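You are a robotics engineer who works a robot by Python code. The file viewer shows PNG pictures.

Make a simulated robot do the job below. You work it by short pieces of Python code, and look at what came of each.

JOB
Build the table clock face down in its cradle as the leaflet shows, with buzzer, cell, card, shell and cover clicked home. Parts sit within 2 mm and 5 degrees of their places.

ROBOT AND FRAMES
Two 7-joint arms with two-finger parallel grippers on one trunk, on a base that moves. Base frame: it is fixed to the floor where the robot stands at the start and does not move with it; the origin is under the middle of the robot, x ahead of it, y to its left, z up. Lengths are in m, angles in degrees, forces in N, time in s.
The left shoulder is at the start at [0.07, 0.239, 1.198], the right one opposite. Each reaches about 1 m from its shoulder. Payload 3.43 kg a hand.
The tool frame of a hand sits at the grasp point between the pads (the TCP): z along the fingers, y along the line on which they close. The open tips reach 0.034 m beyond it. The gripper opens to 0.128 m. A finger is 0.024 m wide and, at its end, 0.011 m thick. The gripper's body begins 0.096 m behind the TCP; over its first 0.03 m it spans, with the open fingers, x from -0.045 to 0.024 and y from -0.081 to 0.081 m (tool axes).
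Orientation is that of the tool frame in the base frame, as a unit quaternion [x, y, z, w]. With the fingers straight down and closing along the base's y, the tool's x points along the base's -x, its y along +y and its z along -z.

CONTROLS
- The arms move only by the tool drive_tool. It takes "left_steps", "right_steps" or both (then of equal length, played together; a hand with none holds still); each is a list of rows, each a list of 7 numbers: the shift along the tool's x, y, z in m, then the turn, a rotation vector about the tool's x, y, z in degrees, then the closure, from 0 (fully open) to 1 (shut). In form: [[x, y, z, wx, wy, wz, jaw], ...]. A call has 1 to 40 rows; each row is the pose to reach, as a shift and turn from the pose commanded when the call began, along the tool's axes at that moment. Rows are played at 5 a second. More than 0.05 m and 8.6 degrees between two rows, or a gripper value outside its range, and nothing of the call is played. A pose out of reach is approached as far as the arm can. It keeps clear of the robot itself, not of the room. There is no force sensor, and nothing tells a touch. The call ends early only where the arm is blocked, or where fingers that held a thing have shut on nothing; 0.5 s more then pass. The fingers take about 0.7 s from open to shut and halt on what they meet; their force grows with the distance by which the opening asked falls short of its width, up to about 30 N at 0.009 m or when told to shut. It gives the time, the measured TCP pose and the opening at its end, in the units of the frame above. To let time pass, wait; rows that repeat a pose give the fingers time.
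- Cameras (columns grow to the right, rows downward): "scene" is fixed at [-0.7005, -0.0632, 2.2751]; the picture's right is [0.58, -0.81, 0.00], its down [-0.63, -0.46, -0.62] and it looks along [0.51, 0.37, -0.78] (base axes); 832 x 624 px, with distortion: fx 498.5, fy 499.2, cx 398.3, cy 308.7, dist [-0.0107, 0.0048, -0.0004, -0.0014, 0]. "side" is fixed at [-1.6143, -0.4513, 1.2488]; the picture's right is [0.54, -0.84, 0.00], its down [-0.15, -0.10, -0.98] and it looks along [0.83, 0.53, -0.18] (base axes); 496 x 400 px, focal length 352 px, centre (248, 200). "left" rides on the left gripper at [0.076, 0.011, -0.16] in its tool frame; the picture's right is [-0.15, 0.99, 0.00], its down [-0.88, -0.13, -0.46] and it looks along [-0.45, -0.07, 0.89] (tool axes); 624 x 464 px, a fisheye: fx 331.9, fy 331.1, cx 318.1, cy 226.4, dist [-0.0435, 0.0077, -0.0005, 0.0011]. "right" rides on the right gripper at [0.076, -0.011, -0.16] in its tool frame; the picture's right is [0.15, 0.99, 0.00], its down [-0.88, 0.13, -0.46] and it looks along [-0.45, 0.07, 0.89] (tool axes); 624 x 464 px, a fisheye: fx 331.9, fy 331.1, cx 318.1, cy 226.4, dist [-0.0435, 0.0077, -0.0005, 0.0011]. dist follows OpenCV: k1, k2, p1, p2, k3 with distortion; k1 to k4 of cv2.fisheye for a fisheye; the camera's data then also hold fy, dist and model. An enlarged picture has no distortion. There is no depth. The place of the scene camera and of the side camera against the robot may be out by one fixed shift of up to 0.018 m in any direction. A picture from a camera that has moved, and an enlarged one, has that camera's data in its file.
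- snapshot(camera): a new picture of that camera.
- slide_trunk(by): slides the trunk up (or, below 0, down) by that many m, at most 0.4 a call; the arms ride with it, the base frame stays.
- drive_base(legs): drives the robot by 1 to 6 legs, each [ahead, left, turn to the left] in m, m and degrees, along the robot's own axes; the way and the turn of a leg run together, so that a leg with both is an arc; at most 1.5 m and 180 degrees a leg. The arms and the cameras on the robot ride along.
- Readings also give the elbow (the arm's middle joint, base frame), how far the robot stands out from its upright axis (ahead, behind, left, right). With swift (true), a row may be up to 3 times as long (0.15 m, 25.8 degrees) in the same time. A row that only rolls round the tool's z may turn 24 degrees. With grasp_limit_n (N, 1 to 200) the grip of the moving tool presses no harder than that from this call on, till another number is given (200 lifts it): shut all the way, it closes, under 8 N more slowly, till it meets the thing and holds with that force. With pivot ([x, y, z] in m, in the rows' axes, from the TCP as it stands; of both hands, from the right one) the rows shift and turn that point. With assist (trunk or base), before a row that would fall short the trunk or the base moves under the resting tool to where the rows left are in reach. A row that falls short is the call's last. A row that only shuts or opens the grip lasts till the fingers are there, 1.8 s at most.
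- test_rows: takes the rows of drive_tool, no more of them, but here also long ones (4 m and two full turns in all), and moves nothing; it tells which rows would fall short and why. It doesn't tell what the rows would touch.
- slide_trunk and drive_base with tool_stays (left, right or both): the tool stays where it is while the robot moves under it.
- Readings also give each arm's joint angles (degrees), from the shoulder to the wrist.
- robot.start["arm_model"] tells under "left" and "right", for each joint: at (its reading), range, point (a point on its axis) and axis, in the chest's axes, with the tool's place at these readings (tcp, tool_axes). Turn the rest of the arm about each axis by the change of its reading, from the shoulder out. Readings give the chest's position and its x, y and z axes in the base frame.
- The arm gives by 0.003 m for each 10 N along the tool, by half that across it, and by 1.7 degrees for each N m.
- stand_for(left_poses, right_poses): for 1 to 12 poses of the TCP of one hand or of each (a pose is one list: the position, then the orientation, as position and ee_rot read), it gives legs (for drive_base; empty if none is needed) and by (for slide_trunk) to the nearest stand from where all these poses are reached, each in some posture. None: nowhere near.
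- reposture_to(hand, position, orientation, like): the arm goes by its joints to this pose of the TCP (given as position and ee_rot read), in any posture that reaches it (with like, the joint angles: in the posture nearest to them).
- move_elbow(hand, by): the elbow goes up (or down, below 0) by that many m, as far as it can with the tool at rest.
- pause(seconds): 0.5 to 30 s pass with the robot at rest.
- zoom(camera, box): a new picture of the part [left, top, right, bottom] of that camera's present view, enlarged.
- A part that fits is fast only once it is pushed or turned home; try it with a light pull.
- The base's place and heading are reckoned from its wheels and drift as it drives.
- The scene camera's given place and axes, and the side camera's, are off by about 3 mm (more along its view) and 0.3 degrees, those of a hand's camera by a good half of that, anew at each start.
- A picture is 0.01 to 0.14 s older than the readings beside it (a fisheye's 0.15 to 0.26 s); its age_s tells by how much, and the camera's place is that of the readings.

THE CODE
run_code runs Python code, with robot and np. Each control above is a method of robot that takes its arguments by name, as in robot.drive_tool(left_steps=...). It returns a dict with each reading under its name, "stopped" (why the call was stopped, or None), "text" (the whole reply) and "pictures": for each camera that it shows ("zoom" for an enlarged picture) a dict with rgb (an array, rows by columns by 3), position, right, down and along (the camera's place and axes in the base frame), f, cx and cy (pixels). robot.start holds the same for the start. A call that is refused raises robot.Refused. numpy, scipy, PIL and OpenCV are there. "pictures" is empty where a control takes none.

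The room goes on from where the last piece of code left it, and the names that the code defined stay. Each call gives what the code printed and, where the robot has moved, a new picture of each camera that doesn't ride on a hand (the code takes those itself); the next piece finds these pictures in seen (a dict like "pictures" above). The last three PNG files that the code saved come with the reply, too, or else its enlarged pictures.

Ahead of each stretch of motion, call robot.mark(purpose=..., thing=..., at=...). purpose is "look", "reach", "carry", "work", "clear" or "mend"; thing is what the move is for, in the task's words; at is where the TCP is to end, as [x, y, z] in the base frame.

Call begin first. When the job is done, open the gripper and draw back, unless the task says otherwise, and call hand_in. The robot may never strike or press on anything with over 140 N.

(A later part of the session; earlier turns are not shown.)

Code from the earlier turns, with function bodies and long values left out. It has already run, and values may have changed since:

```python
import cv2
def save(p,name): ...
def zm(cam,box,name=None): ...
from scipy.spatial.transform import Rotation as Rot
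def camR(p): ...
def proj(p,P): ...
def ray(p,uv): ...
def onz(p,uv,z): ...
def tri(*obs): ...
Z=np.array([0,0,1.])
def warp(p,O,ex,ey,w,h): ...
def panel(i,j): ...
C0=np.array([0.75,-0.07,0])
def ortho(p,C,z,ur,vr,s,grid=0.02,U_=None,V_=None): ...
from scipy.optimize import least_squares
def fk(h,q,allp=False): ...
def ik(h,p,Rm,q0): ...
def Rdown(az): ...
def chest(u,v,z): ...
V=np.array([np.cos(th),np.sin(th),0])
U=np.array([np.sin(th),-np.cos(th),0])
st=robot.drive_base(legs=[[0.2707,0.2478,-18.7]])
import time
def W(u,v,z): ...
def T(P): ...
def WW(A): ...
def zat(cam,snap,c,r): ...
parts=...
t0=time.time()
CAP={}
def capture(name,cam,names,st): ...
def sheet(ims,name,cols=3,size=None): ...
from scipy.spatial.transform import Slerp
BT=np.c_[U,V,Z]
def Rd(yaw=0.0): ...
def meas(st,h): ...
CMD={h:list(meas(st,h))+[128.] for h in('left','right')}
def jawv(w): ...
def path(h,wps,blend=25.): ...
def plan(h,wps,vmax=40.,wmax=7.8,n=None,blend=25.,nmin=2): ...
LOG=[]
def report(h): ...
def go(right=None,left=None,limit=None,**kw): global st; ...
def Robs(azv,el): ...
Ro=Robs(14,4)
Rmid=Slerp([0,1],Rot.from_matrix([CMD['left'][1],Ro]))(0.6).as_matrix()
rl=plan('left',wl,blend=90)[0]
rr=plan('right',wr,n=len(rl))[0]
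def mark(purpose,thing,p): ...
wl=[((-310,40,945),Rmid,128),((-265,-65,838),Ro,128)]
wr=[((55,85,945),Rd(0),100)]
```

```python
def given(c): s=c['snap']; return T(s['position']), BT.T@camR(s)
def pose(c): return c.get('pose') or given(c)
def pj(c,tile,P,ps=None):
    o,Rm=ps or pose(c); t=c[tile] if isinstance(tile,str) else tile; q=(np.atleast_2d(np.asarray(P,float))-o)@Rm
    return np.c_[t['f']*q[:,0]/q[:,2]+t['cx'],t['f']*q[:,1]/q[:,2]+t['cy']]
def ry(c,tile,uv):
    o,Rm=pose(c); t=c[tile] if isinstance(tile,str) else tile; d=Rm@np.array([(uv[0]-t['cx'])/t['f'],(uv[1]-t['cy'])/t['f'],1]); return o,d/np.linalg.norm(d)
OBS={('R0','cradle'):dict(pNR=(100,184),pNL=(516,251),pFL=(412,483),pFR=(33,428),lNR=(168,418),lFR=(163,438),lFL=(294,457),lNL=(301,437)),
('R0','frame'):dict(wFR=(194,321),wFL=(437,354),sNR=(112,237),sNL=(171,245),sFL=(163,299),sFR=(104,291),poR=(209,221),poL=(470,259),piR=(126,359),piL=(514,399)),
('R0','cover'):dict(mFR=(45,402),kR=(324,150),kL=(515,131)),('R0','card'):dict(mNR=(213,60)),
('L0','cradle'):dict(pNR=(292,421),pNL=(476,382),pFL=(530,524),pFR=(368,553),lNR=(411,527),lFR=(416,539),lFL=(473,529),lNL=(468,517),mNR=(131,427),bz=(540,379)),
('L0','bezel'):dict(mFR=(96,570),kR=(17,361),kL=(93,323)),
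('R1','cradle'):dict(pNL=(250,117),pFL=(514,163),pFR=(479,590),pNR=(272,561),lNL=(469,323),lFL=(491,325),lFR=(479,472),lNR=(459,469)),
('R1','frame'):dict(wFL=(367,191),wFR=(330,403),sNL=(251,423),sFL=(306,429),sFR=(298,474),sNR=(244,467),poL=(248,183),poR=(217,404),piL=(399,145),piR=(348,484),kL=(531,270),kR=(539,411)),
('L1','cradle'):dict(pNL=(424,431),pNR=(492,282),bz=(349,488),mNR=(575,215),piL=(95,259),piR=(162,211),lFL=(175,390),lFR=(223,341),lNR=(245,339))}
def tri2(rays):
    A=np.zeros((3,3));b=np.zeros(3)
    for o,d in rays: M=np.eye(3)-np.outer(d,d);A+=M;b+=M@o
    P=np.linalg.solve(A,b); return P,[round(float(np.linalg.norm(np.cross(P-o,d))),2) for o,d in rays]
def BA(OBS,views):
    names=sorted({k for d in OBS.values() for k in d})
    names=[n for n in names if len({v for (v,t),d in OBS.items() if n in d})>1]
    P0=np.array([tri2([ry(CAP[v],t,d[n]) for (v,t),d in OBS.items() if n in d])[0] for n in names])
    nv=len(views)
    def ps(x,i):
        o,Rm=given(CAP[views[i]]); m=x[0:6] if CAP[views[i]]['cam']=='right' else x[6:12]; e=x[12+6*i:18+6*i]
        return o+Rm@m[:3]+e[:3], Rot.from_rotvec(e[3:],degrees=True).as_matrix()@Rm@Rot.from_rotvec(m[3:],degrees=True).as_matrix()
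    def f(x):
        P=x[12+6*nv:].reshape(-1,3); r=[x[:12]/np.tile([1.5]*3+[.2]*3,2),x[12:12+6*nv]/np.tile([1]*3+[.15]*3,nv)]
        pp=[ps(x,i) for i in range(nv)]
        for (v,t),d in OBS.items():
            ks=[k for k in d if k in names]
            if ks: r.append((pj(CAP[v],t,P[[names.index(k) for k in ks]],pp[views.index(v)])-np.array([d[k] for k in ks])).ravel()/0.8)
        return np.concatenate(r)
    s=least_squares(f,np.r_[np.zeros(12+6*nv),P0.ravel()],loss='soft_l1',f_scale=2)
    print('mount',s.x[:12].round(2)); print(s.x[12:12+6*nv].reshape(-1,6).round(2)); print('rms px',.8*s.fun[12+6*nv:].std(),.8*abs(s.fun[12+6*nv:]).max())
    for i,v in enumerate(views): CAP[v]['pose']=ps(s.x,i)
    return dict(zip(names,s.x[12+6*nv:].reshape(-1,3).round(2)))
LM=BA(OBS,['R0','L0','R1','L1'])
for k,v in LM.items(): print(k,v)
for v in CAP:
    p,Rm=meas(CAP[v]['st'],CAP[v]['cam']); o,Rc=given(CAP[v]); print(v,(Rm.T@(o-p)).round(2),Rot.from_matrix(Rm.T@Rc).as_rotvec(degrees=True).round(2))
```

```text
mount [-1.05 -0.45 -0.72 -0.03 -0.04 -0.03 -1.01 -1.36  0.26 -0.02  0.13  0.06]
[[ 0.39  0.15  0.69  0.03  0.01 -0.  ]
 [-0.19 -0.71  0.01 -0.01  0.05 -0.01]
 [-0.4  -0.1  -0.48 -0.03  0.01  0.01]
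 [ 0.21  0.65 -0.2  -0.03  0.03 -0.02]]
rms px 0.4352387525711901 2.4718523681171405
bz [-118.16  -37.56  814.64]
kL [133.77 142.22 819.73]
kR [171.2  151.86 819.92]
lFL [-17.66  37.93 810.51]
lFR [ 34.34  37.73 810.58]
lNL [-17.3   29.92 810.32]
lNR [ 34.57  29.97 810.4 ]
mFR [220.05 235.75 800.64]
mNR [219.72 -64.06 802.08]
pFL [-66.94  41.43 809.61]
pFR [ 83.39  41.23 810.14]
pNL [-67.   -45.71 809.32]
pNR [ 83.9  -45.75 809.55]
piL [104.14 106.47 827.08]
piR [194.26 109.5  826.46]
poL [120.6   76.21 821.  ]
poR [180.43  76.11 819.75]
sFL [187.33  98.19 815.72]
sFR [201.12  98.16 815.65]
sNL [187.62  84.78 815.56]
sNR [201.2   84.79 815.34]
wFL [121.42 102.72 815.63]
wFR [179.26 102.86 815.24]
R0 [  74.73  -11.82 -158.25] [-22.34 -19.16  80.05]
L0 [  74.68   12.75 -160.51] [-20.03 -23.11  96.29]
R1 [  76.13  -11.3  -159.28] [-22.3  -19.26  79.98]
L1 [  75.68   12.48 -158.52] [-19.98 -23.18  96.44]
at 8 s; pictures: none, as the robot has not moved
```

```python
from scipy.ndimage import map_coordinates, gaussian_filter1d
def seg(a,b,n=20,m=0.08):
    a=np.array(a,float);b=np.array(b,float); t=np.linspace(m,1-m,n)[:,None]; return np.stack([a+(b-a)*t,a+(b-a)*(t+1e-3)],1)
def arc(cx,cy,r,z,a0=0,a1=360,n=30):
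    a=np.radians(np.linspace(a0,a1,n)); f=lambda a:np.c_[cx+r*np.cos(a),cy+r*np.sin(a),np.full(len(a),z)]; return np.stack([f(a),f(a+1e-3)],1)
def stad(L,Wd,z,sides='NRFL',n=30,cx=0,cy=0):
    r=Wd/2;h=L/2-r
    d=dict(N=seg((cx-h,cy-r,z),(cx+h,cy-r,z),n,0.02),R=arc(cx+h,cy,r,z,-88,88,n),F=seg((cx+h,cy+r,z),(cx-h,cy+r,z),n,0.02),L=arc(cx-h,cy,r,z,92,268,n))
    return np.concatenate([d[s] for s in sides])
def rect(cx,cy,a,b,z,sides='NRFL',n=15,m=.08):
    c=[(cx-a/2,cy-b/2,z),(cx+a/2,cy-b/2,z),(cx+a/2,cy+b/2,z),(cx-a/2,cy+b/2,z)]
    return np.concatenate([seg(c['NRFL'.index(s)],c[('NRFL'.index(s)+1)%4],n,m) for s in sides])
def Rp(ps): return Rot.from_euler('zxy',list(ps[3:])+[0]*(6-len(ps)),degrees=True).as_matrix()
def at(ps,Cv): return Cv@Rp(ps).T+np.array(ps[:3],float)
cat=lambda *a:np.concatenate(a)
def findedge(c,tile,Cv,rng,ps=None,pol=0,thr=2.0):
    t=c[tile]; a=pj(c,tile,Cv[:,0],ps); b=pj(c,tile,Cv[:,1],ps); tg=b-a; tg/=np.linalg.norm(tg,axis=1)[:,None]+1e-12; nr=np.c_[-tg[:,1],tg[:,0]]
    s=np.arange(-rng-2,rng+2.01,.25); w=np.arange(-2,3)
    Q=a[:,None,None]+nr[:,None,None]*s[None,:,None,None]+tg[:,None,None]*w[None,None,:,None]
    if 'lin' not in t: t['lin']=t['rgb'].astype(np.float32)
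    pr=np.stack([map_coordinates(t['lin'][...,k],[Q[...,1],Q[...,0]],order=1,mode='nearest').mean(2) for k in range(3)],-1)
    g3=gaussian_filter1d(pr,2.5,axis=1,order=1,mode='nearest')*4
    g=np.linalg.norm(g3,axis=2)/1.7 if np.isscalar(pol) and pol==0 else np.maximum(0,g3@(np.ones(3)/3*pol))
    loc=(g>=np.roll(g,1,1))&(g>=np.roll(g,-1,1))
    i=np.argmax(loc*g*np.exp(-.5*(s/(rng*.7))**2)*(abs(s)<=rng),1); i=np.clip(i,1,len(s)-2); k=np.arange(len(i))
    y0,y1,y2=g[k,i-1],g[k,i],g[k,i+1]; d=s[i]+.25*np.clip(.5*(y0-y2)/(y0-2*y1+y2-1e-9),-1,1)
    h,wd=t['rgb'].shape[:2]; ok=(y1>thr)&(abs(d)<=rng+.3)&(a[:,0]>4)&(a[:,1]>4)&(a[:,0]<wd-5)&(a[:,1]<h-5)
    return a+nr*d[:,None],nr,ok
def dpose(ps,e,ctr=(10,0,820)):
    Rm=Rot.from_rotvec(e[3:],degrees=True).as_matrix(); return ps[0]+np.array(e[:3]),Rm@ps[1]
def efit(fn,x0,rngs=(8,5,3,2,2),sig=None,cams=None,quiet=False,csig=(1,1,1,.15,.15,.15)):
    "fn(x)-> list of (view,tile,curve[,pol]); cams: views whose pose is freed too"
    x0=np.array(x0,float); n=len(x0); cams=cams or []; base={v:CAP[v].get('prior') or pose(CAP[v]) for v in cams}; x=np.r_[x0,np.zeros(6*len(cams))]
    sig=np.full(n,20.) if sig is None else np.array(sig,float)
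    PS=lambda x:{v:dpose(base[v],x[n+6*i:n+6*i+6]) for i,v in enumerate(cams)}
    for rg in rngs:
        pp=PS(x); E=[findedge(CAP[it[0]],it[1],it[2],rg,pp.get(it[0]),*it[3:]) for it in fn(x[:n])]
        def res(x):
            pp=PS(x); return [((pj(CAP[it[0]],it[1],it[2][:,0],pp.get(it[0]))-e[0])*e[1]).sum(1)[e[2]] for it,e in zip(fn(x[:n]),E)]
        def f(x):
            r=np.concatenate(res(x))/.6; r=np.sign(r)*np.sqrt(np.log1p(r*r))
            return np.r_[r*.5,(x[:n]-x0)/sig,x[n:]/np.tile(csig,len(cams))]
        s=least_squares(f,x,max_nfev=15); x=s.x
    if not quiet: print('fit',x[:n].round(2),'|',' '.join('%s:%d/%d:%+.2f'%(it[0],(abs(r)<1).sum(),len(it[2]),np.median(r) if len(r) else 0) for it,r in zip(fn(x[:n]),res(x))))
    for i,v in enumerate(cams): CAP[v]['prior']=base[v]; CAP[v]['pose']=PS(x)[v]; print(' cam',v,x[n+6*i:n+6*i+6].round(2))
    return x[:n]
COL=[(255,0,0),(0,255,0),(255,255,0),(255,0,255),(0,255,255),(255,128,0)]
def tone(im,gam): return im if gam==1 else (255*(im/255.)**gam).astype(np.uint8)
def orth(v,tile,ctr,hw,hh,s=8,curves=(),grid=10,gam=1):
    c=CAP[v]; w,h=int(2*hw*s),int(2*hh*s); jj,ii=np.meshgrid(np.arange(w),np.arange(h))
    P=np.c_[ctr[0]-hw+jj.ravel()/s,ctr[1]+hh-ii.ravel()/s,np.full(w*h,ctr[2])]; uv=pj(c,tile,P).astype(np.float32)
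    im=tone(cv2.remap(c[tile]['rgb'],uv[:,0].reshape(h,w),uv[:,1].reshape(h,w),cv2.INTER_CUBIC),gam).copy()
    if grid:
        for u in np.arange(np.ceil((ctr[0]-hw)/grid),(ctr[0]+hw)/grid)*grid:
            x=int(round((u-ctr[0]+hw)*s)); cv2.putText(im,'%d'%u,(x-8,12),0,0.4,(255,255,0),1)
            for vv in np.arange(np.ceil((ctr[1]-hh)/grid),(ctr[1]+hh)/grid)*grid:
                y=int(round((ctr[1]+hh-vv)*s)); cv2.drawMarker(im,(x,y),(255,0,255),0,3,1); cv2.putText(im,'%d'%vv,(2,y+4),0,0.4,(255,255,0),1)
    o=pose(c)[0]
    for k,Cv in enumerate(curves):
        Q=o+(Cv[:,0]-o)*((ctr[2]-o[2])/(Cv[:,0,2]-o[2]))[:,None]
        for q in Q: cv2.circle(im,(int((q[0]-ctr[0]+hw)*s*16),int((ctr[1]+hh-q[1])*s*16)),14,COL[k%6],-1,cv2.LINE_AA,4)
    return im
def look(v,tile,ctr,hw,hh,s=8,curves=(),gam=1,up=(0,0,1)):
    c=CAP[v]; o=pose(c)[0]; ctr=np.array(ctr,float); d=ctr-o; D=np.linalg.norm(d); d/=D; r=np.cross(d,up); r/=np.linalg.norm(r); dn=np.cross(d,r)
    w,h=int(2*hw*s),int(2*hh*s); jj,ii=np.meshgrid(np.arange(w),np.arange(h))
    P=ctr+(jj.reshape(-1,1)/s-hw)*r+(ii.reshape(-1,1)/s-hh)*dn; uv=pj(c,tile,P).astype(np.float32)
    im=tone(cv2.remap(c[tile]['rgb'],uv[:,0].reshape(h,w),uv[:,1].reshape(h,w),cv2.INTER_CUBIC),gam).copy()
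    for k,Cv in enumerate(curves):
        Q=Cv[:,0]-o; Q=Q/(Q@d)[:,None]*D
        for q in Q: cv2.circle(im,(int((q@r+hw)*s*16),int((q@dn+hh)*s*16)),14,COL[k%6],-1,cv2.LINE_AA,4)
    c['lk']=lambda x,y:(o,(lambda e:e/np.linalg.norm(e))(ctr+(x/s-hw)*r+(y/s-hh)*dn-o))
    return im
def more(v,name,ctr,r): c=CAP[v]; c[name]=zat(c['cam'],c['snap'],ctr,r)
more('L1','cr2',(8,-2,815),50); more('L1','bez2',(45,175,808),58); more('L1','fr2',(148,96,815),55); more('L1','lens2',(8,96,812),55)
more('L1','fing',(55,85,925),75); more('R1','fing',(55,85,915),75)
sheet([orth(v,'bezel',(45,175,814),70,35,5) for v in('R0','L0','R1')]+[orth('L1','bez2',(45,175,814),70,35,5)],'a.png',2)
sheet([orth(v,'cradle',(8,-2,817),78,46,4.5) for v in('R0','L0','R1')]+[orth('L1','cr2',(8,-2,817),78,46,4.5)],'b.png',2)
sheet([look('L1','cr2',(8,-2,815),50,25,10),look('L1','bez2',(45,175,808),50,25,10),look('L1','fing',(55,85,925),62,31,8)],'c.png',1)
```

```text
at 8 s; pictures: a.png, b.png, c.png
```

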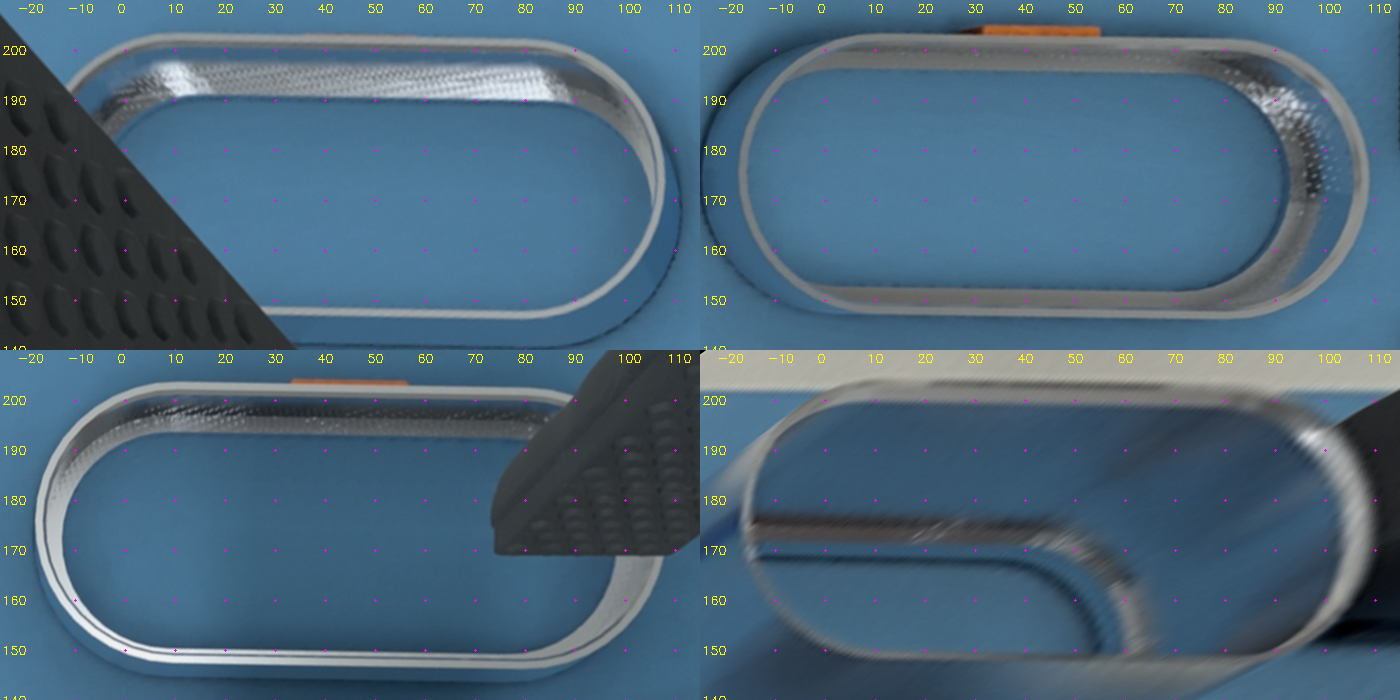

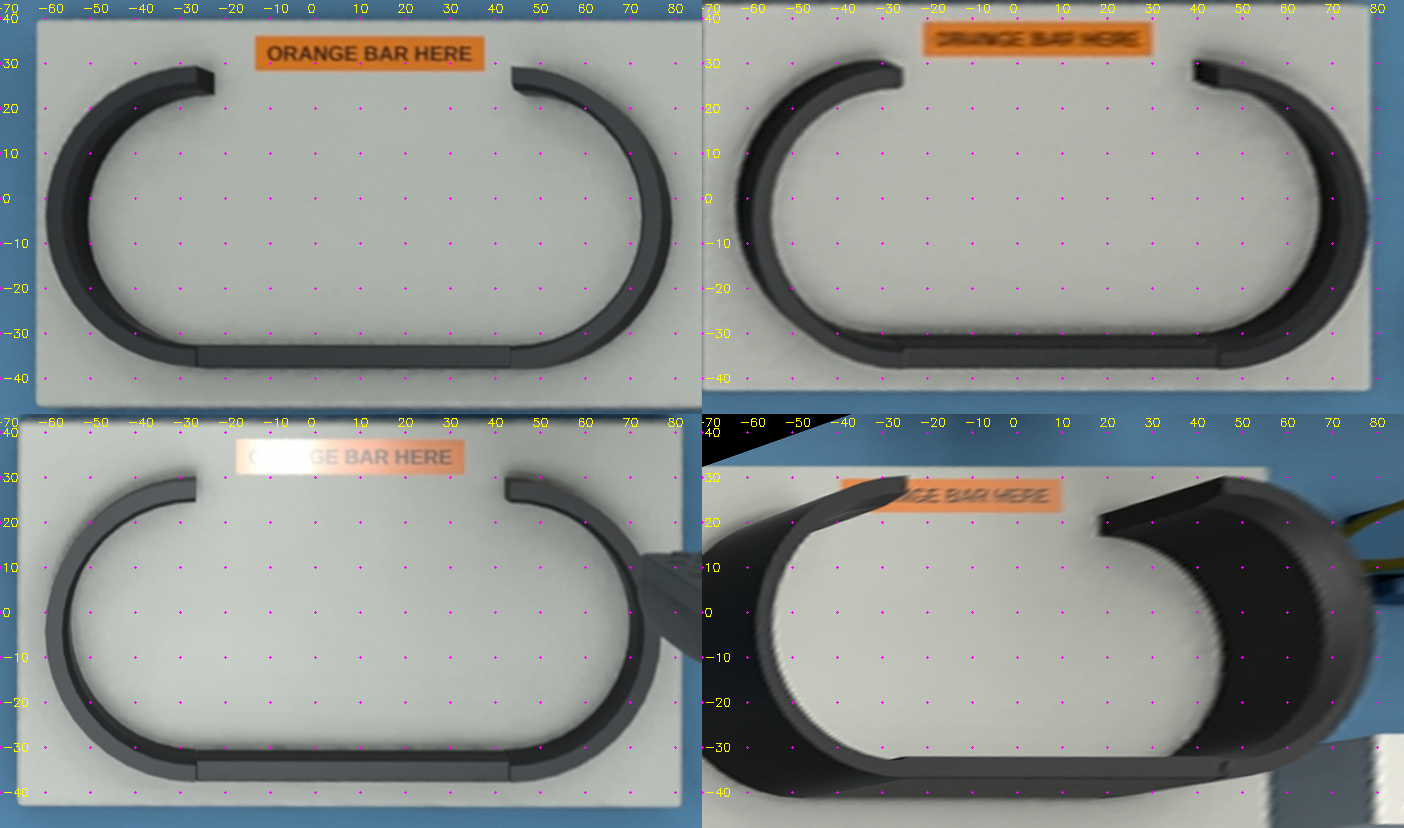

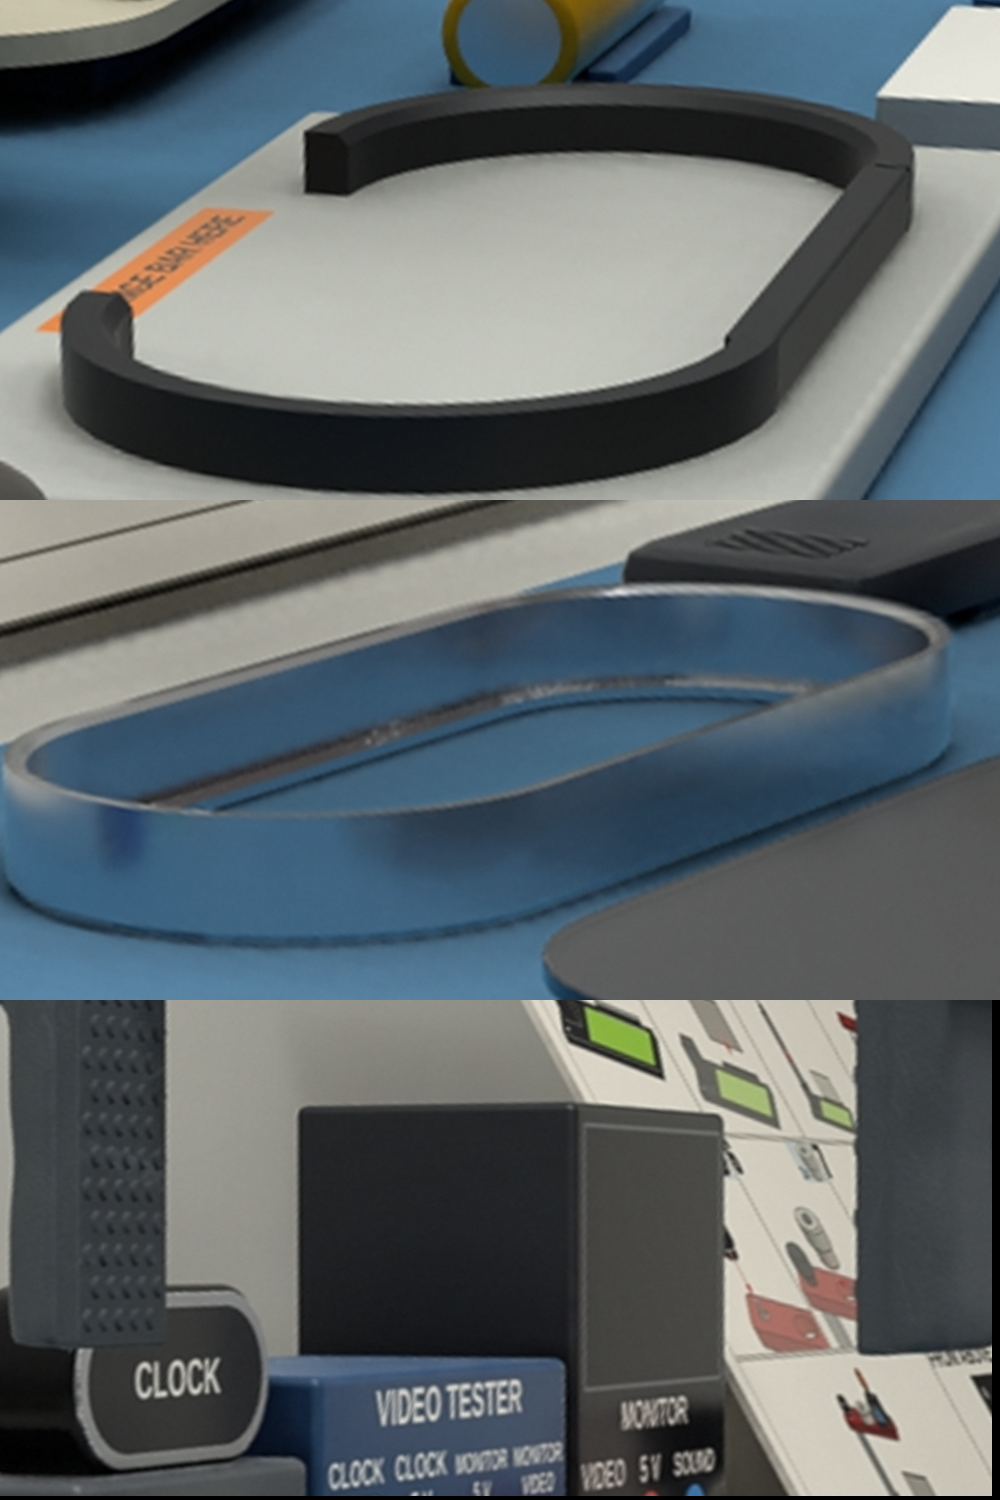

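```python
# static landmarks: cradle wall, label, plate
def crad_items(x,v,tile):
    cu,cv,z0,yaw,ro,ri,hw,lv=x; ps=(cu,cv,z0,yaw); o=pose(CAP[v])[0]
    out=[(v,tile,at(ps,rect(0,lv,52,8,0.2,m=.15)))]
    def vis(r,z,facing):   # keep parts of the wall whose outward normal faces (+1) or turns from (-1) the camera
        Cv=at(ps,stad(70+2*r,2*r,z,'NRL')); C2=at((8.4,-3.8,810.3,0),stad(130,60,0,'NRL')); tg=C2[:,1]-C2[:,0]; nr=np.c_[tg[:,1],-tg[:,0]]; nr/=np.linalg.norm(nr,axis=1)[:,None]
        k=((o-C2[:,0])[:,:2]*nr).sum(1)/(o[2]-815)*facing; return Cv[k>0.04]
    out+=[(v,tile,vis(ro,hw,-1),1),(v,tile,vis(ro,0,1),1),(v,tile,vis(ri,0,-1),-1)]
    return [i for i in out if len(i[2])]
VT=[('R0','cradle'),('L0','cradle'),('R1','cradle'),('L1','cr2')]
CR=efit(lambda x:sum([crad_items(x,*vt) for vt in VT],[]),[8.4,-3.8,810.3,0,33.5,28.5,7,37.7],rngs=(5,3,2,2))
VT=[('R0','bezel'),('L0','bezel'),('R1','bezel'),('L1','bez2')]
BZ=efit(lambda x:[(v,t,at(x[:4],stad(x[4],x[5],0))) for v,t in VT]+[(v,t,at(x[:4],stad(x[4]-2*x[6],x[5]-2*x[6],0))) for v,t in VT[:3]],[45,175,814.2,-0.8,126,56,1.8],rngs=(3,2,2))
VT=[('R0','lens'),('L0','lens'),('R1','lens'),('L1','lens2')]
LE=efit(lambda x:[(v,t,at(x[:4],stad(x[4],x[5],0,s))) for (v,t),s in zip(VT,['FL','NR','NRFL','RF'])],[8,96,813,0,121.5,51.5])
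VT=[('R0','frame'),('L0','frame'),('R1','frame'),('L1','fr2')]
FR=efit(lambda x:[(v,t,at(x[:4],stad(x[4],x[5],0)),-1) for (v,t) in VT],[149.5,96,815.5,0,121.5,51.5])
sheet([orth(v,t,(8,96,LE[2]),70,35,5,[at(LE[:4],stad(LE[4],LE[5],0))]) for v,t in [('R0','lens'),('L0','lens'),('R1','lens'),('L1','lens2')]],'a.png',2)
sheet([orth(v,t,(150,96,FR[2]),70,35,5,[at(FR[:4],stad(FR[4],FR[5],0))]) for v,t in VT],'b.png',2)
def fing(w,H=35,hw=12): # inner faces of both fingers; origin between the tips, axes like the table's at yaw 0
    return [cat(seg((-hw,s*w/2,0),(hw,s*w/2,0),12),seg((hw,s*w/2,0),(hw,s*w/2,H),12),seg((-hw,s*w/2,0),(-hw,s*w/2,H),12)) for s in(1,-1)]
fc=[at((55,85,911,0),f) for f in fing(101.7)]
sheet([look('R1','fing',(55,85,920),65,25,10,fc,gam=.6),look('L1','fing',(55,85,925),65,25,10,fc,gam=.6)],'c.png',1)
```

```text
fit [  8.62  -4.13 810.56  -0.05  33.29  28.62   7.05  37.95] | R0:60/60:+0.32 R0:32/32:+0.30 R0:55/55:+0.18 R0:26/32:+0.45 L0:60/60:+0.19 L0:58/62:-0.30 L0:21/26:+0.91 L0:62/62:-0.58 R1:60/60:-0.08 R1:61/71:-0.04 R1:12/13:-0.54 R1:64/71:-0.07 L1:40/60:+0.50 L1:21/31:+0.11 L1:31/58:+0.13 L1:25/31:+0.05
fit [ 45.06 174.81 814.36  -0.97 125.94  56.05   1.5 ] | R0:94/120:-0.00 L0:119/120:-0.04 R1:108/120:-0.19 L1:109/120:+0.30 R0:93/120:+0.36 L0:89/120:+0.12 R1:107/120:-0.24
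fit [  8.72  95.68 813.46  -0.15 120.22  50.35] | R0:25/60:+0.27 L0:52/60:-0.36 R1:105/120:+0.07 L1:57/60:+0.08
fit [150.48  95.45 815.58  -0.12 120.42  50.64] | R0:120/120:+0.06 L0:116/120:+0.13 R1:120/120:-0.04 L1:89/120:+0.03
at 8 s; pictures: a.png, b.png, c.png
```

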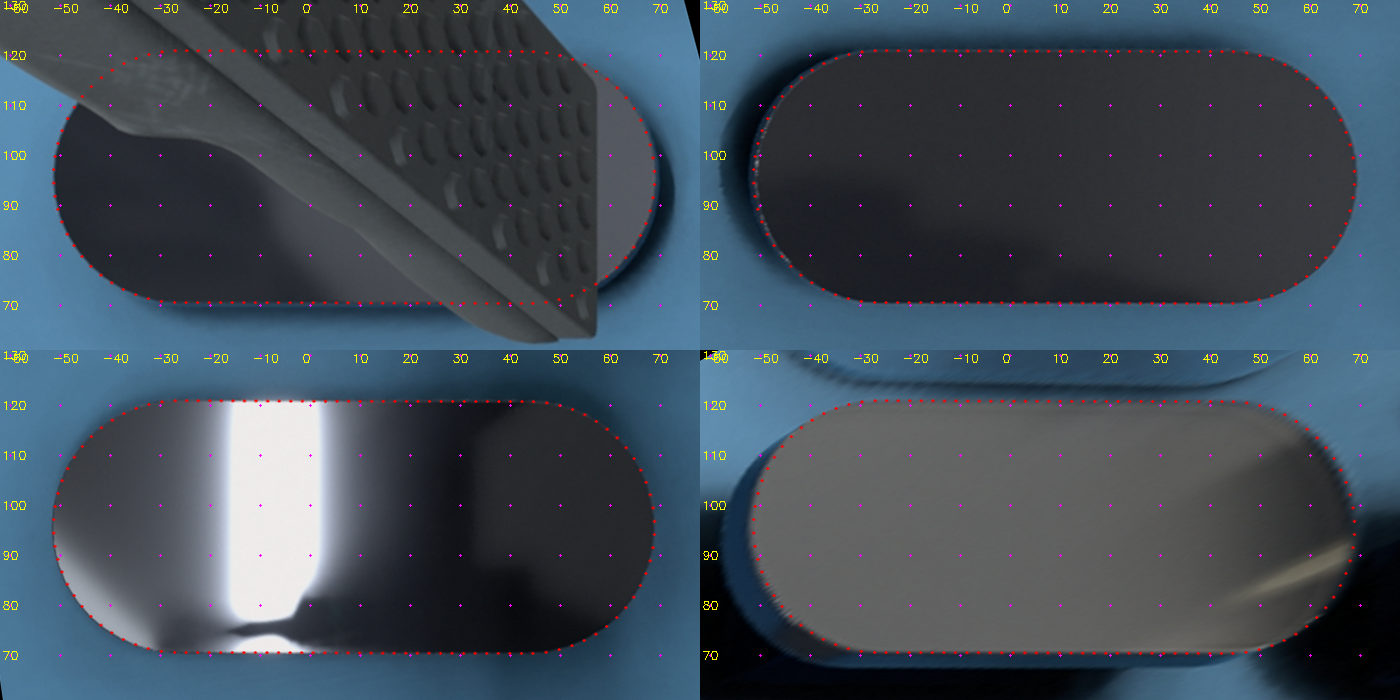

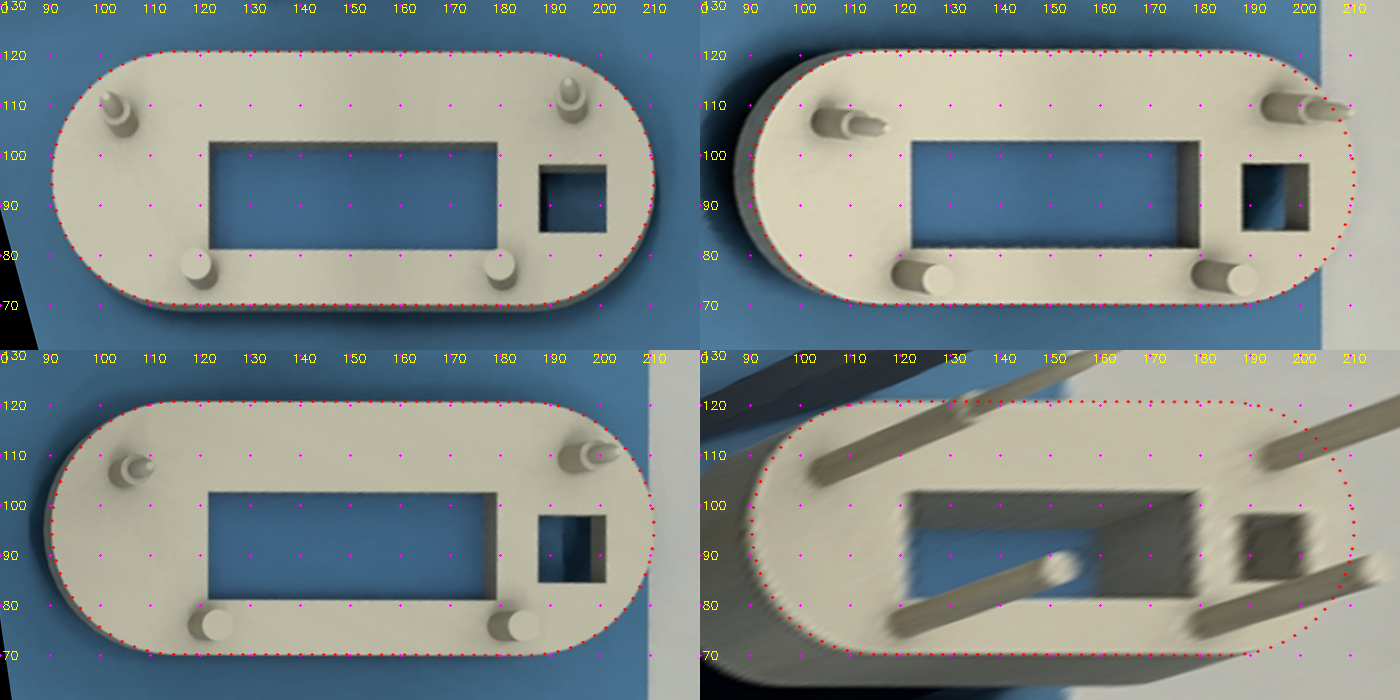

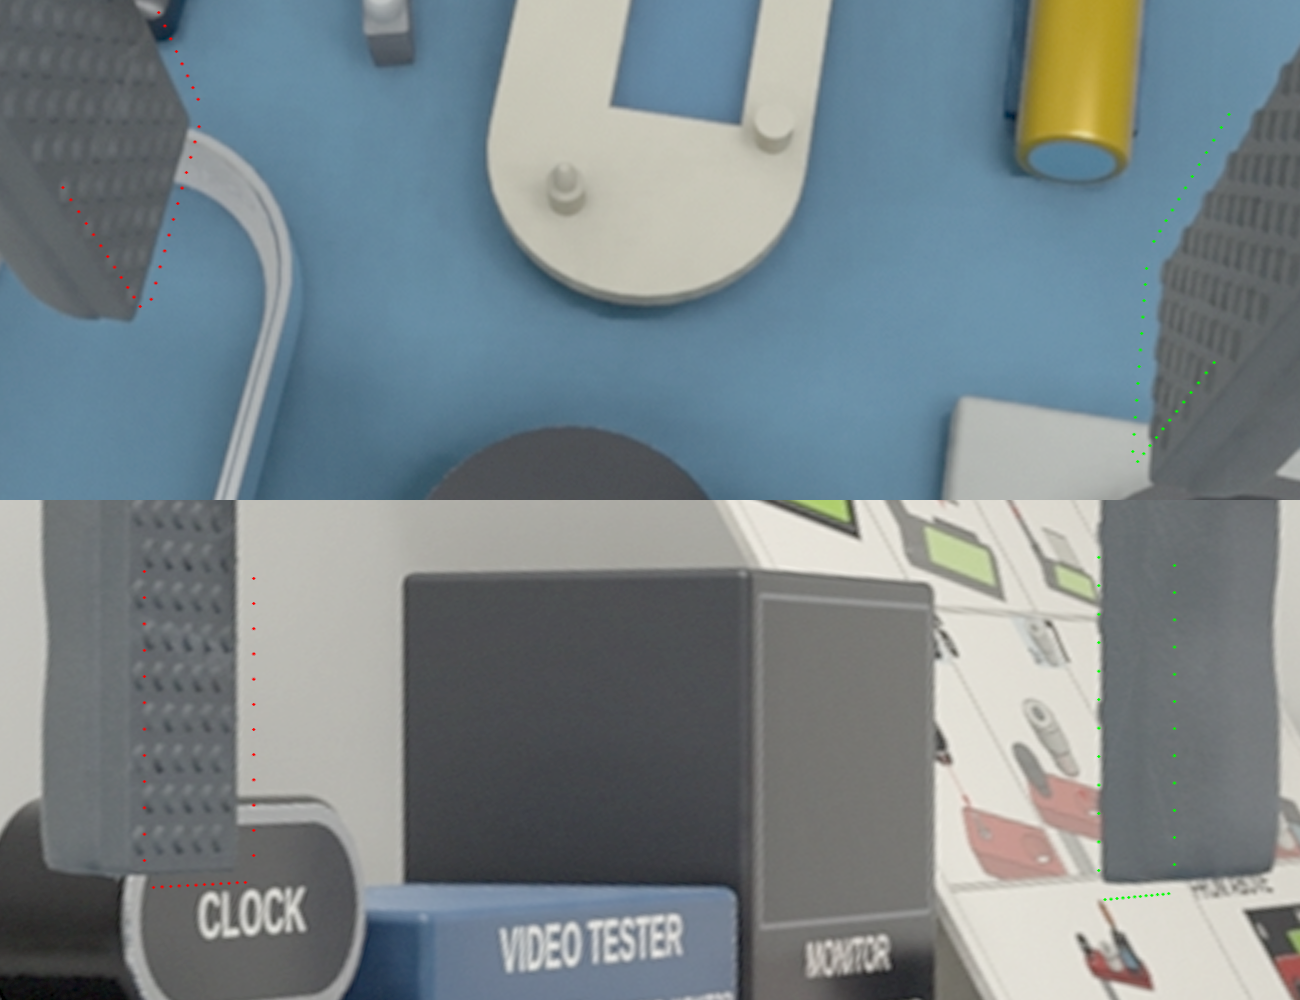

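```python
lr,ll=CAP['R1']['lk'],CAP['L1']['lk']
for a,b in (((190,123),(237,370)),((133,321),(128,376)),((1167,262),(1106,382))): print(tri2([lr(*a),ll(*b)]))
def hit(r,z): return r[0]+r[1]*(z-r[0][2])/r[1][2]
for a in ((190,123),(133,321),(1167,262),(1150,480)): print(hit(lr(*a),912.3))
TIP=33.0
def tp(u,v,z): return (u,v,z+TIP)   # TCP for fingertip height z
mark('reach','bezel ring',tp(45,174.8,811.5))
go(right=[(tp(46,165,860),Rd(-.97),76),(tp(45,174.8,822),Rd(-.97),72)],blend=40)
parts['bezel']=((45,175,812),68)
capture('R2','right',['bezel','lens','frame','cube'],st); capture('L2','left',[],st)
more('L2','bez2',(45,175,815),58); more('L2','cr2',(8,-2,815),50); more('R2','fing',(45,175,822),48)
fc=[at((45,174.8,822,-.97),f) for f in fing(st['right_gripper_width']*1000+2)]+[at(BZ[:4],stad(126,56,0))]
sheet([look('R2','fing',(45,175,820),50,25,10,fc,gam=.7),look('L2','bez2',(45,175,820),50,25,10,fc,gam=.7)],'c.png',1)
sheet([CAP['R2'][k] for k in('snap','bezel','lens','frame')],'a.png',2)
print(given(CAP['L1'])[0],given(CAP['L2'])[0])
```

```text
(array([ 64.7243, 136.5217, 912.248 ]), [0.07, 0.07])
(array([ 41.7655, 136.8126, 912.1591]), [0.18, 0.18])
(array([ 63.3686,  36.1874, 913.3286]), [3.8, 3.8])
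[ 64.7317 136.4387 912.3   ]
[ 41.7973 136.602  912.3   ]
[ 65.5175  32.3052 912.3   ]
[ 41.7591  32.4613 912.3   ]
right cmd [ 45.  174.8 855. ] meas-cmd [-1.3 -1.4  0.3] [ 0.09 -0.07 -0.23] w 0.0728 q [79.0, 28.4, -87.9, 83.1, -99.4, 85.5, -34.0]
t 10.2 rows 7
[-412.195  -115.0665  925.    ] [-412.4166 -115.0371  924.9   ]
at 10 s; pictures: scene, side, c.png, a.png
```

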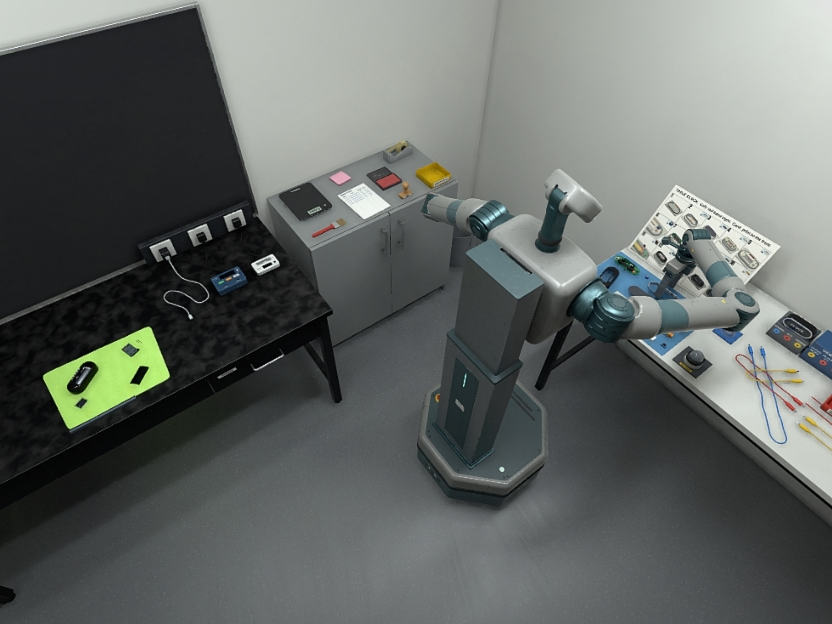

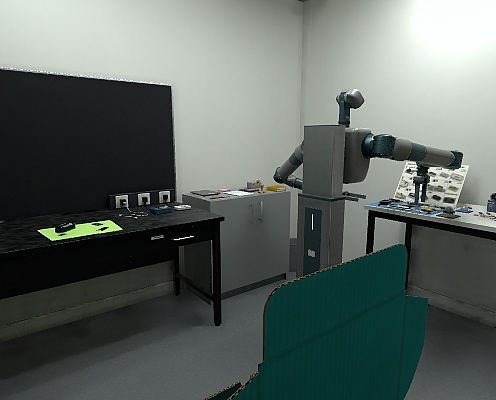

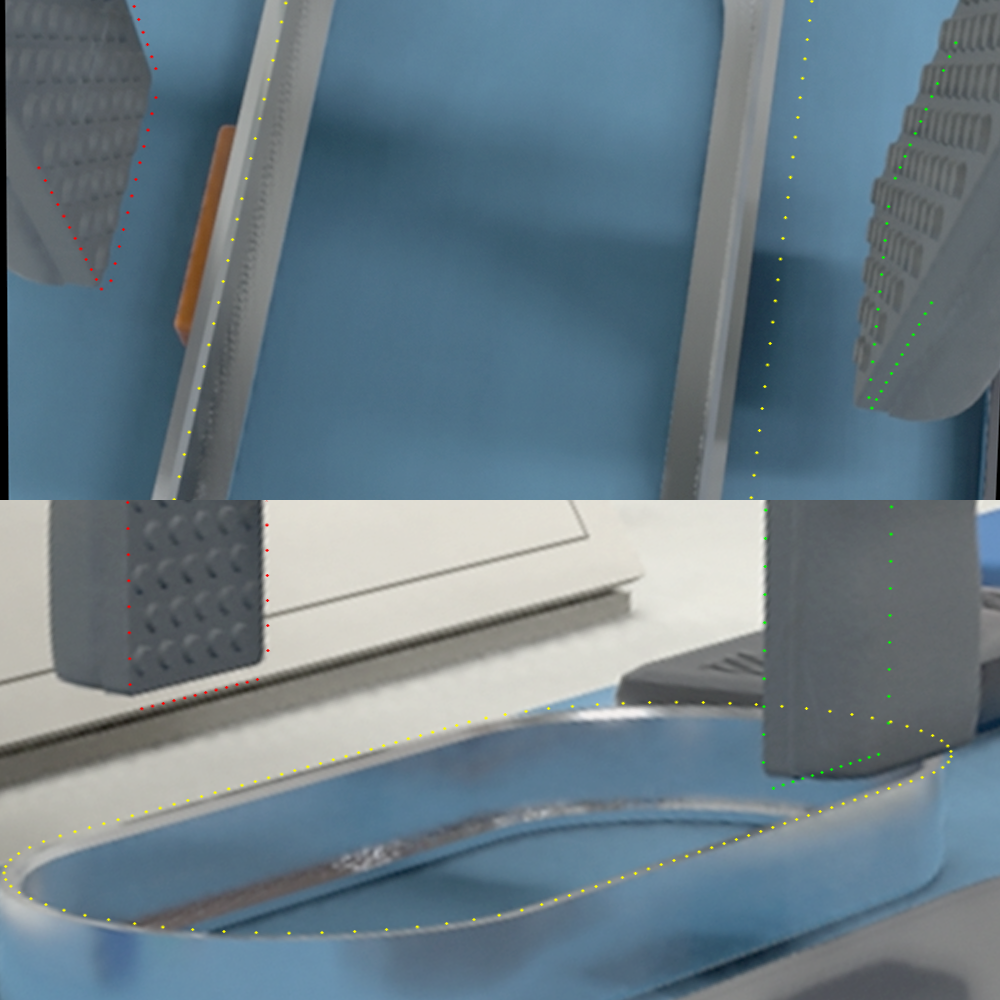

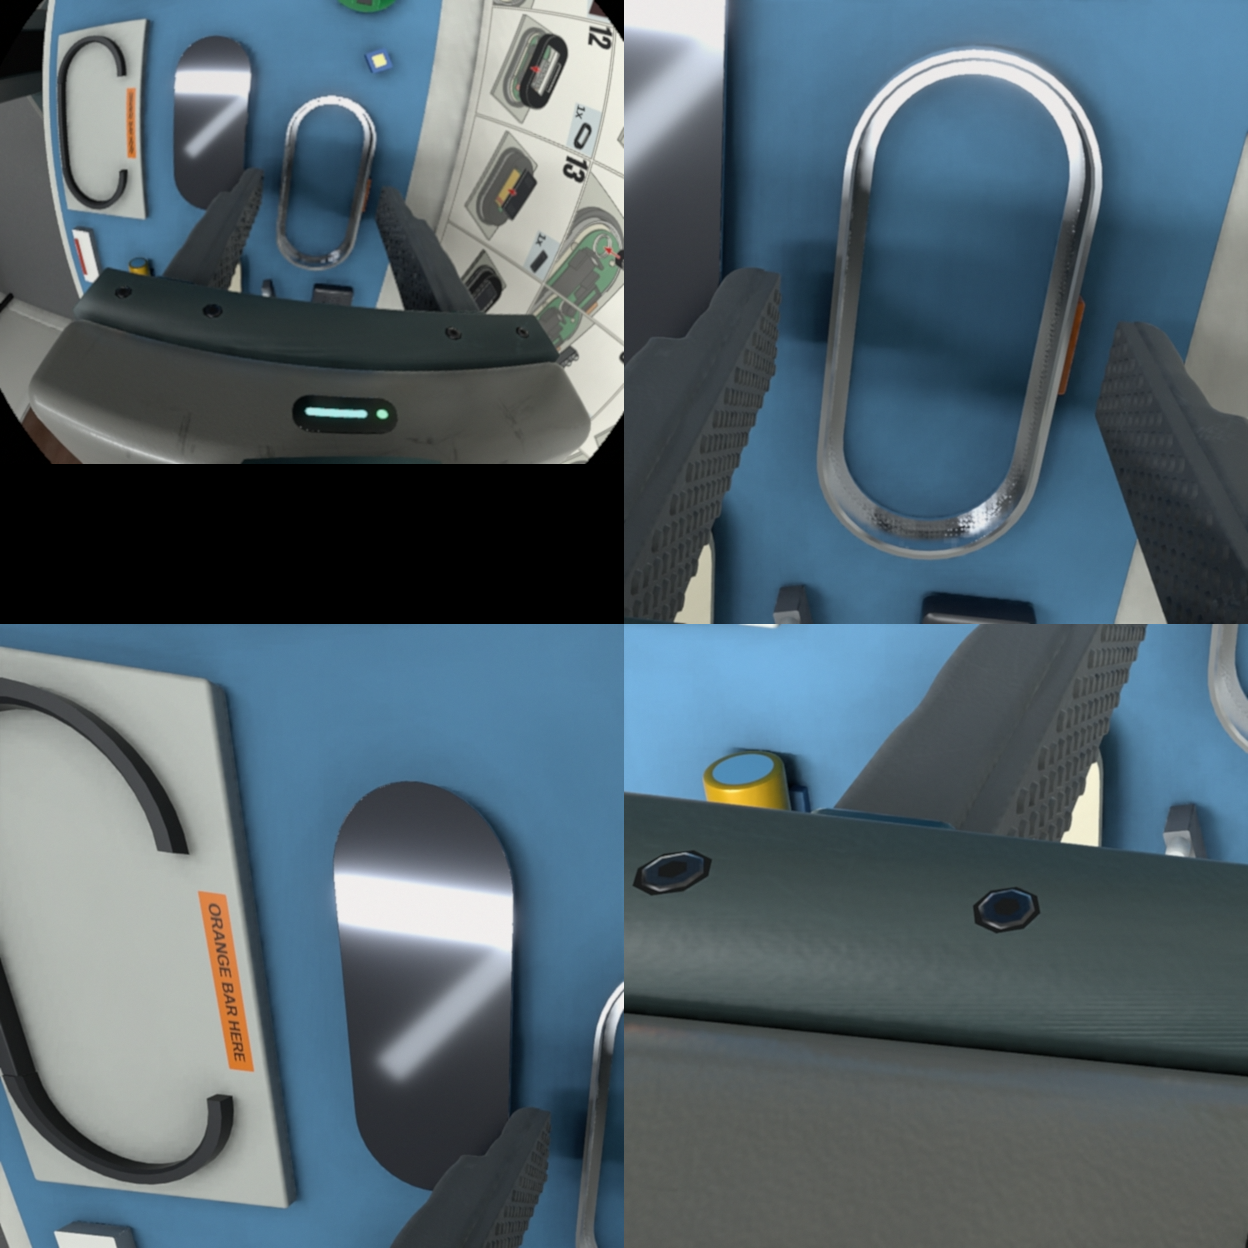

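```python
def rel(a,b): return a[1].T@(b[0]-a[0]),a[1].T@b[1]
def comp(a,b): return a[0]+a[1]@b[0],a[1]@b[1]
MNT={'right':rel(given(CAP['R1']),CAP['R1']['pose']),'left':rel(given(CAP['L1']),CAP['L1']['pose'])}
def pose(c): return c.get('pose') or comp(given(c),MNT[c['cam']])
Rtool=CAP['R1']['pose'][1]@Rot.from_rotvec([-22.32,-19.21,80.02],degrees=True).as_matrix().T
HE=rel(CAP['R1']['pose'],(np.array([53.5,84.45,912.25]),Rtool@Rd(0).T))
def p6(ps): return np.r_[ps[0],Rot.from_matrix(ps[1]).as_euler('zxy',degrees=True)]
def P6(x): return np.array(x[:3],float),Rp(x)
def tip(v): return comp(pose(CAP[v]),HE)
def cmdtip(): p,Rm,_=CMD['right']; return p+Rm[:,2]*TIP,Rm@Rd(0).T
def tiprep(v):
    g=comp(comp(given(CAP[v]),MNT['right']),HE)
    print(v,'tip',p6(tip(v)).round(2),' vis-cmd',(p6(tip(v))-p6(cmdtip())).round(2),' given-cmd',(p6(g)-p6(cmdtip())).round(2))
more('R2','cradle',(8,-2,815),85)
print(p6(tip('R1')))
for rg in ((14,8,5,3,2),):
    efit(lambda x:[('R2','bezel',at(BZ[:4],stad(126,56,0))),('R2','lens',at(LE[:4],stad(120.3,50.35,0)))]+crad_items(CR,'R2','cradle'),[],rngs=rg,cams=['R2'])
efit(lambda x:[('L2','bez2',at(BZ[:4],stad(126,56,0)))]+crad_items(CR,'L2','cr2'),[],rngs=(4,3,2),cams=['L2'],csig=(.3,.3,.3,.05,.05,.05))
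tiprep('R2')
fc=[at(p6(tip('R2')),f) for f in fing(st['right_gripper_width']*1000+2.4,hw=11.7)]+[at(BZ[:4],stad(126,56,0))]
sheet([look('R2','fing',(45,175,820),50,25,10,fc,gam=.7),look('L2','bez2',(45,175,820),50,25,10,fc,gam=.7)],'c.png',1)
OB=efit(lambda x:[(v,t,at(BZ[:4],seg((-11,28+x[0],-x[1]),(11,28+x[0],-x[1])))) for v,t in[('R1','bezel'),('L0','bezel'),('R2','fing'),('R0','bezel')]],[2.8,3.7],rngs=(2,1.5,1))
```

```text
[ 53.5     84.45   912.25    -0.1792  -0.2487   0.1789]
fit [] | R2:120/120:-0.06 R2:94/120:+0.01 R2:60/60:+0.23 R2:66/66:+0.29 R2:22/22:+0.29 R2:66/66:-0.28
 cam R2 [-1.5  -0.68  3.   -0.15 -0.03  0.01]
fit [] | L2:86/120:+0.10 L2:49/60:+0.46 L2:27/31:-0.15 L2:53/58:+0.28 L2:24/31:-0.07
 cam L2 [-0.05 -0.31  0.09  0.01 -0.   -0.02]
R2 tip [ 43.89 173.16 823.79  -1.12  -0.2   -0.07]  vis-cmd [-1.11 -1.64  1.79 -0.15 -0.2  -0.07]  given-cmd [ 0.28 -0.45 -1.22 -0.15 -0.05 -0.04]
fit [2.68 3.85] | R1:20/20:+0.72 L0:20/20:-0.18 R2:20/20:-0.00 R0:20/20:-0.23
at 10 s; pictures: c.png
```

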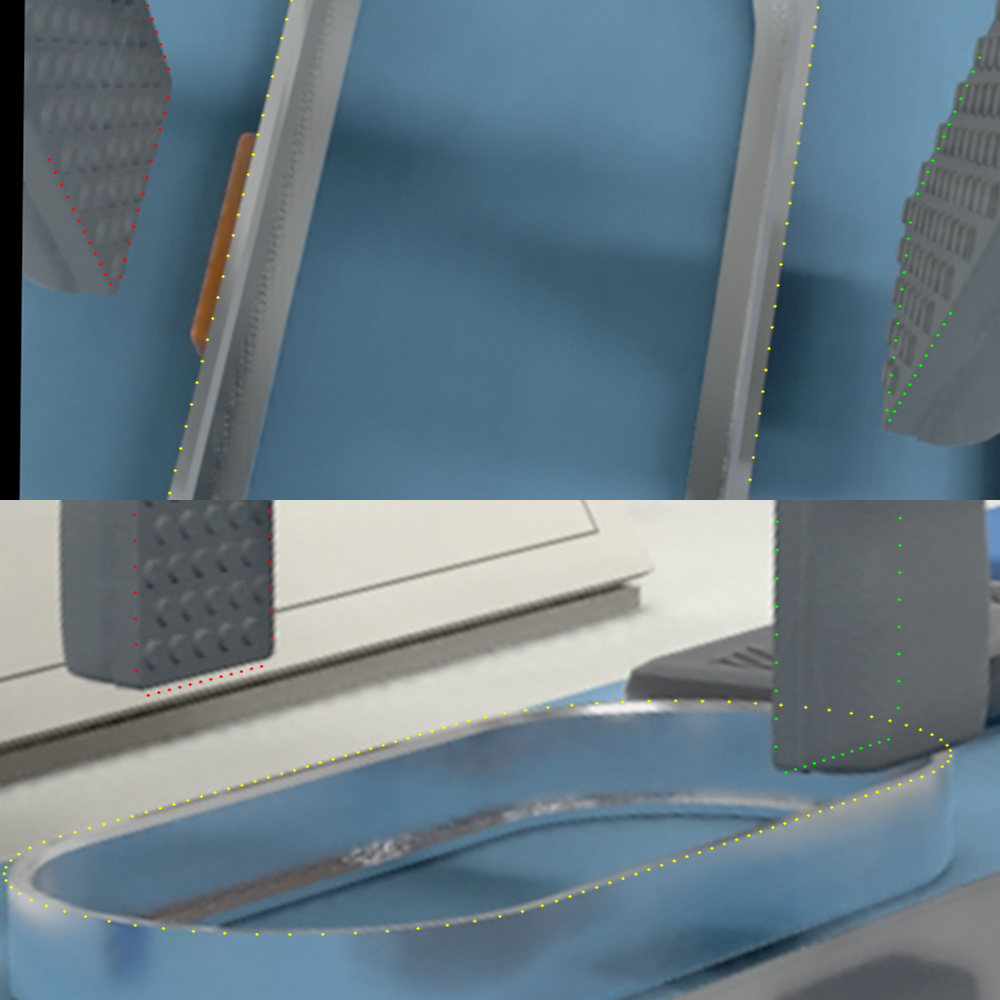

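```python
def tcp_of(x): # fingertip pose (6 numbers) -> TCP position and rotation
    p,Rm=P6(x); return p+Rm[:,2]*TIP,Rm@Rd(0)
OFF=np.array([-1.1,-1.64,2.3,-.15,0,0])   # seen minus commanded
def wp(x,w=None):
    x=np.r_[x,np.zeros(6-len(x))]-OFF; return tcp_of(x)+(w,)
N=2
def shot(Rt={},Lt={}):
    global N,r,l
    N+=1; r,l='R%d'%N,'L%d'%N; prev=pose(CAP['L%d'%(N-1)])
    capture(r,'right',[],st); capture(l,'left',[],st); CAP[l]['prior']=prev; CAP[l]['pose']=prev
    Rh=HE[1].T; CAP[r]['prior']=comp(P6(p6(cmdtip())+OFF),(-Rh@HE[0],Rh)); CAP[r]['pose']=CAP[r]['prior']; CAP[r]['cmd']=p6(cmdtip())
    for k,v in Rt.items(): more(r,k,*v)
    for k,v in Lt.items(): more(l,k,*v)
LS=(.3,.3,.3,.05,.05,.05); RS=(1.5,1.5,1.5,.25,.25,.25)
def fing_items(x,v,tile,w,which='fn'):
    g=w/2+1.2; o=[]
    if 'f' in which: o+=[(v,tile,at(x,seg((-10,g,0),(9,g,0),12))),(v,tile,at(x,seg((11.7,g,2),(11.7,g,14),12)))]
    if 'n' in which: o+=[(v,tile,at(x,seg((-11.7,-g,0),(-11.7,-g-3.5,0),8)))]
    return o
def gw(): return st['right_gripper_width']*1000
go(right=[wp((45.06,174.8,811.1,-.97),66)],vmax=15)
shot(dict(bezel=parts['bezel'],lens=parts['lens'],cradle=((8,-2,815),85),fing=((45,175,812),45)),dict(bez2=((45,175,815),58),cr2=((8,-2,815),50)))
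efit(lambda x:[(r,'bezel',at(BZ[:4],stad(126,56,0))),(r,'lens',at(LE[:4],stad(120.3,50.35,0)))]+crad_items(CR,r,'cradle'),[],rngs=(10,6,4,3,2),cams=[r],csig=RS)
efit(lambda x:[(l,'bez2',at(BZ[:4],stad(126,56,0)))]+crad_items(CR,l,'cr2'),[],rngs=(4,3,2),cams=[l],csig=LS)
tiprep(r)
fc=[at(p6(tip(r)),f) for f in fing(gw()+2.4,hw=11.7)]+[at(BZ[:4],stad(126,56,0))]
sheet([look(r,'fing',(45,175,812),45,22,11,fc,gam=.7),look(l,'bez2',(45,175,812),45,22,11,fc,gam=.7)],'c.png',1)
```

```text
right cmd [ 46.16 176.44 841.8 ] meas-cmd [-0.2 -2.9  1.1] [ 0.07  0.09 -0.29] w 0.0673 q [78.2, 28.1, -88.3, 82.0, -100.0, 84.5, -34.6]
t 11.1 rows 3
fit [] | R3:120/120:-0.06 R3:102/120:+0.00 R3:60/60:+0.23 R3:66/66:+0.27 R3:22/22:+0.29 R3:66/66:-0.29
 cam R3 [-1.17  1.24 -0.13 -0.22 -0.06 -0.06]
fit [] | L3:66/120:+0.24 L3:48/60:+0.47 L3:27/31:-0.18 L3:56/58:+0.16 L3:24/31:-0.04
 cam L3 [-0.12 -0.19  0.03  0.   -0.    0.02]
R3 tip [ 44.11 175.2  811.01  -1.03  -0.22  -0.06]  vis-cmd [-2.05 -1.24  2.21 -0.21 -0.22 -0.06]  given-cmd [-0.94 -1.17 -0.96 -0.2  -0.1  -0.1 ]
at 11 s; pictures: scene, side, c.png
```

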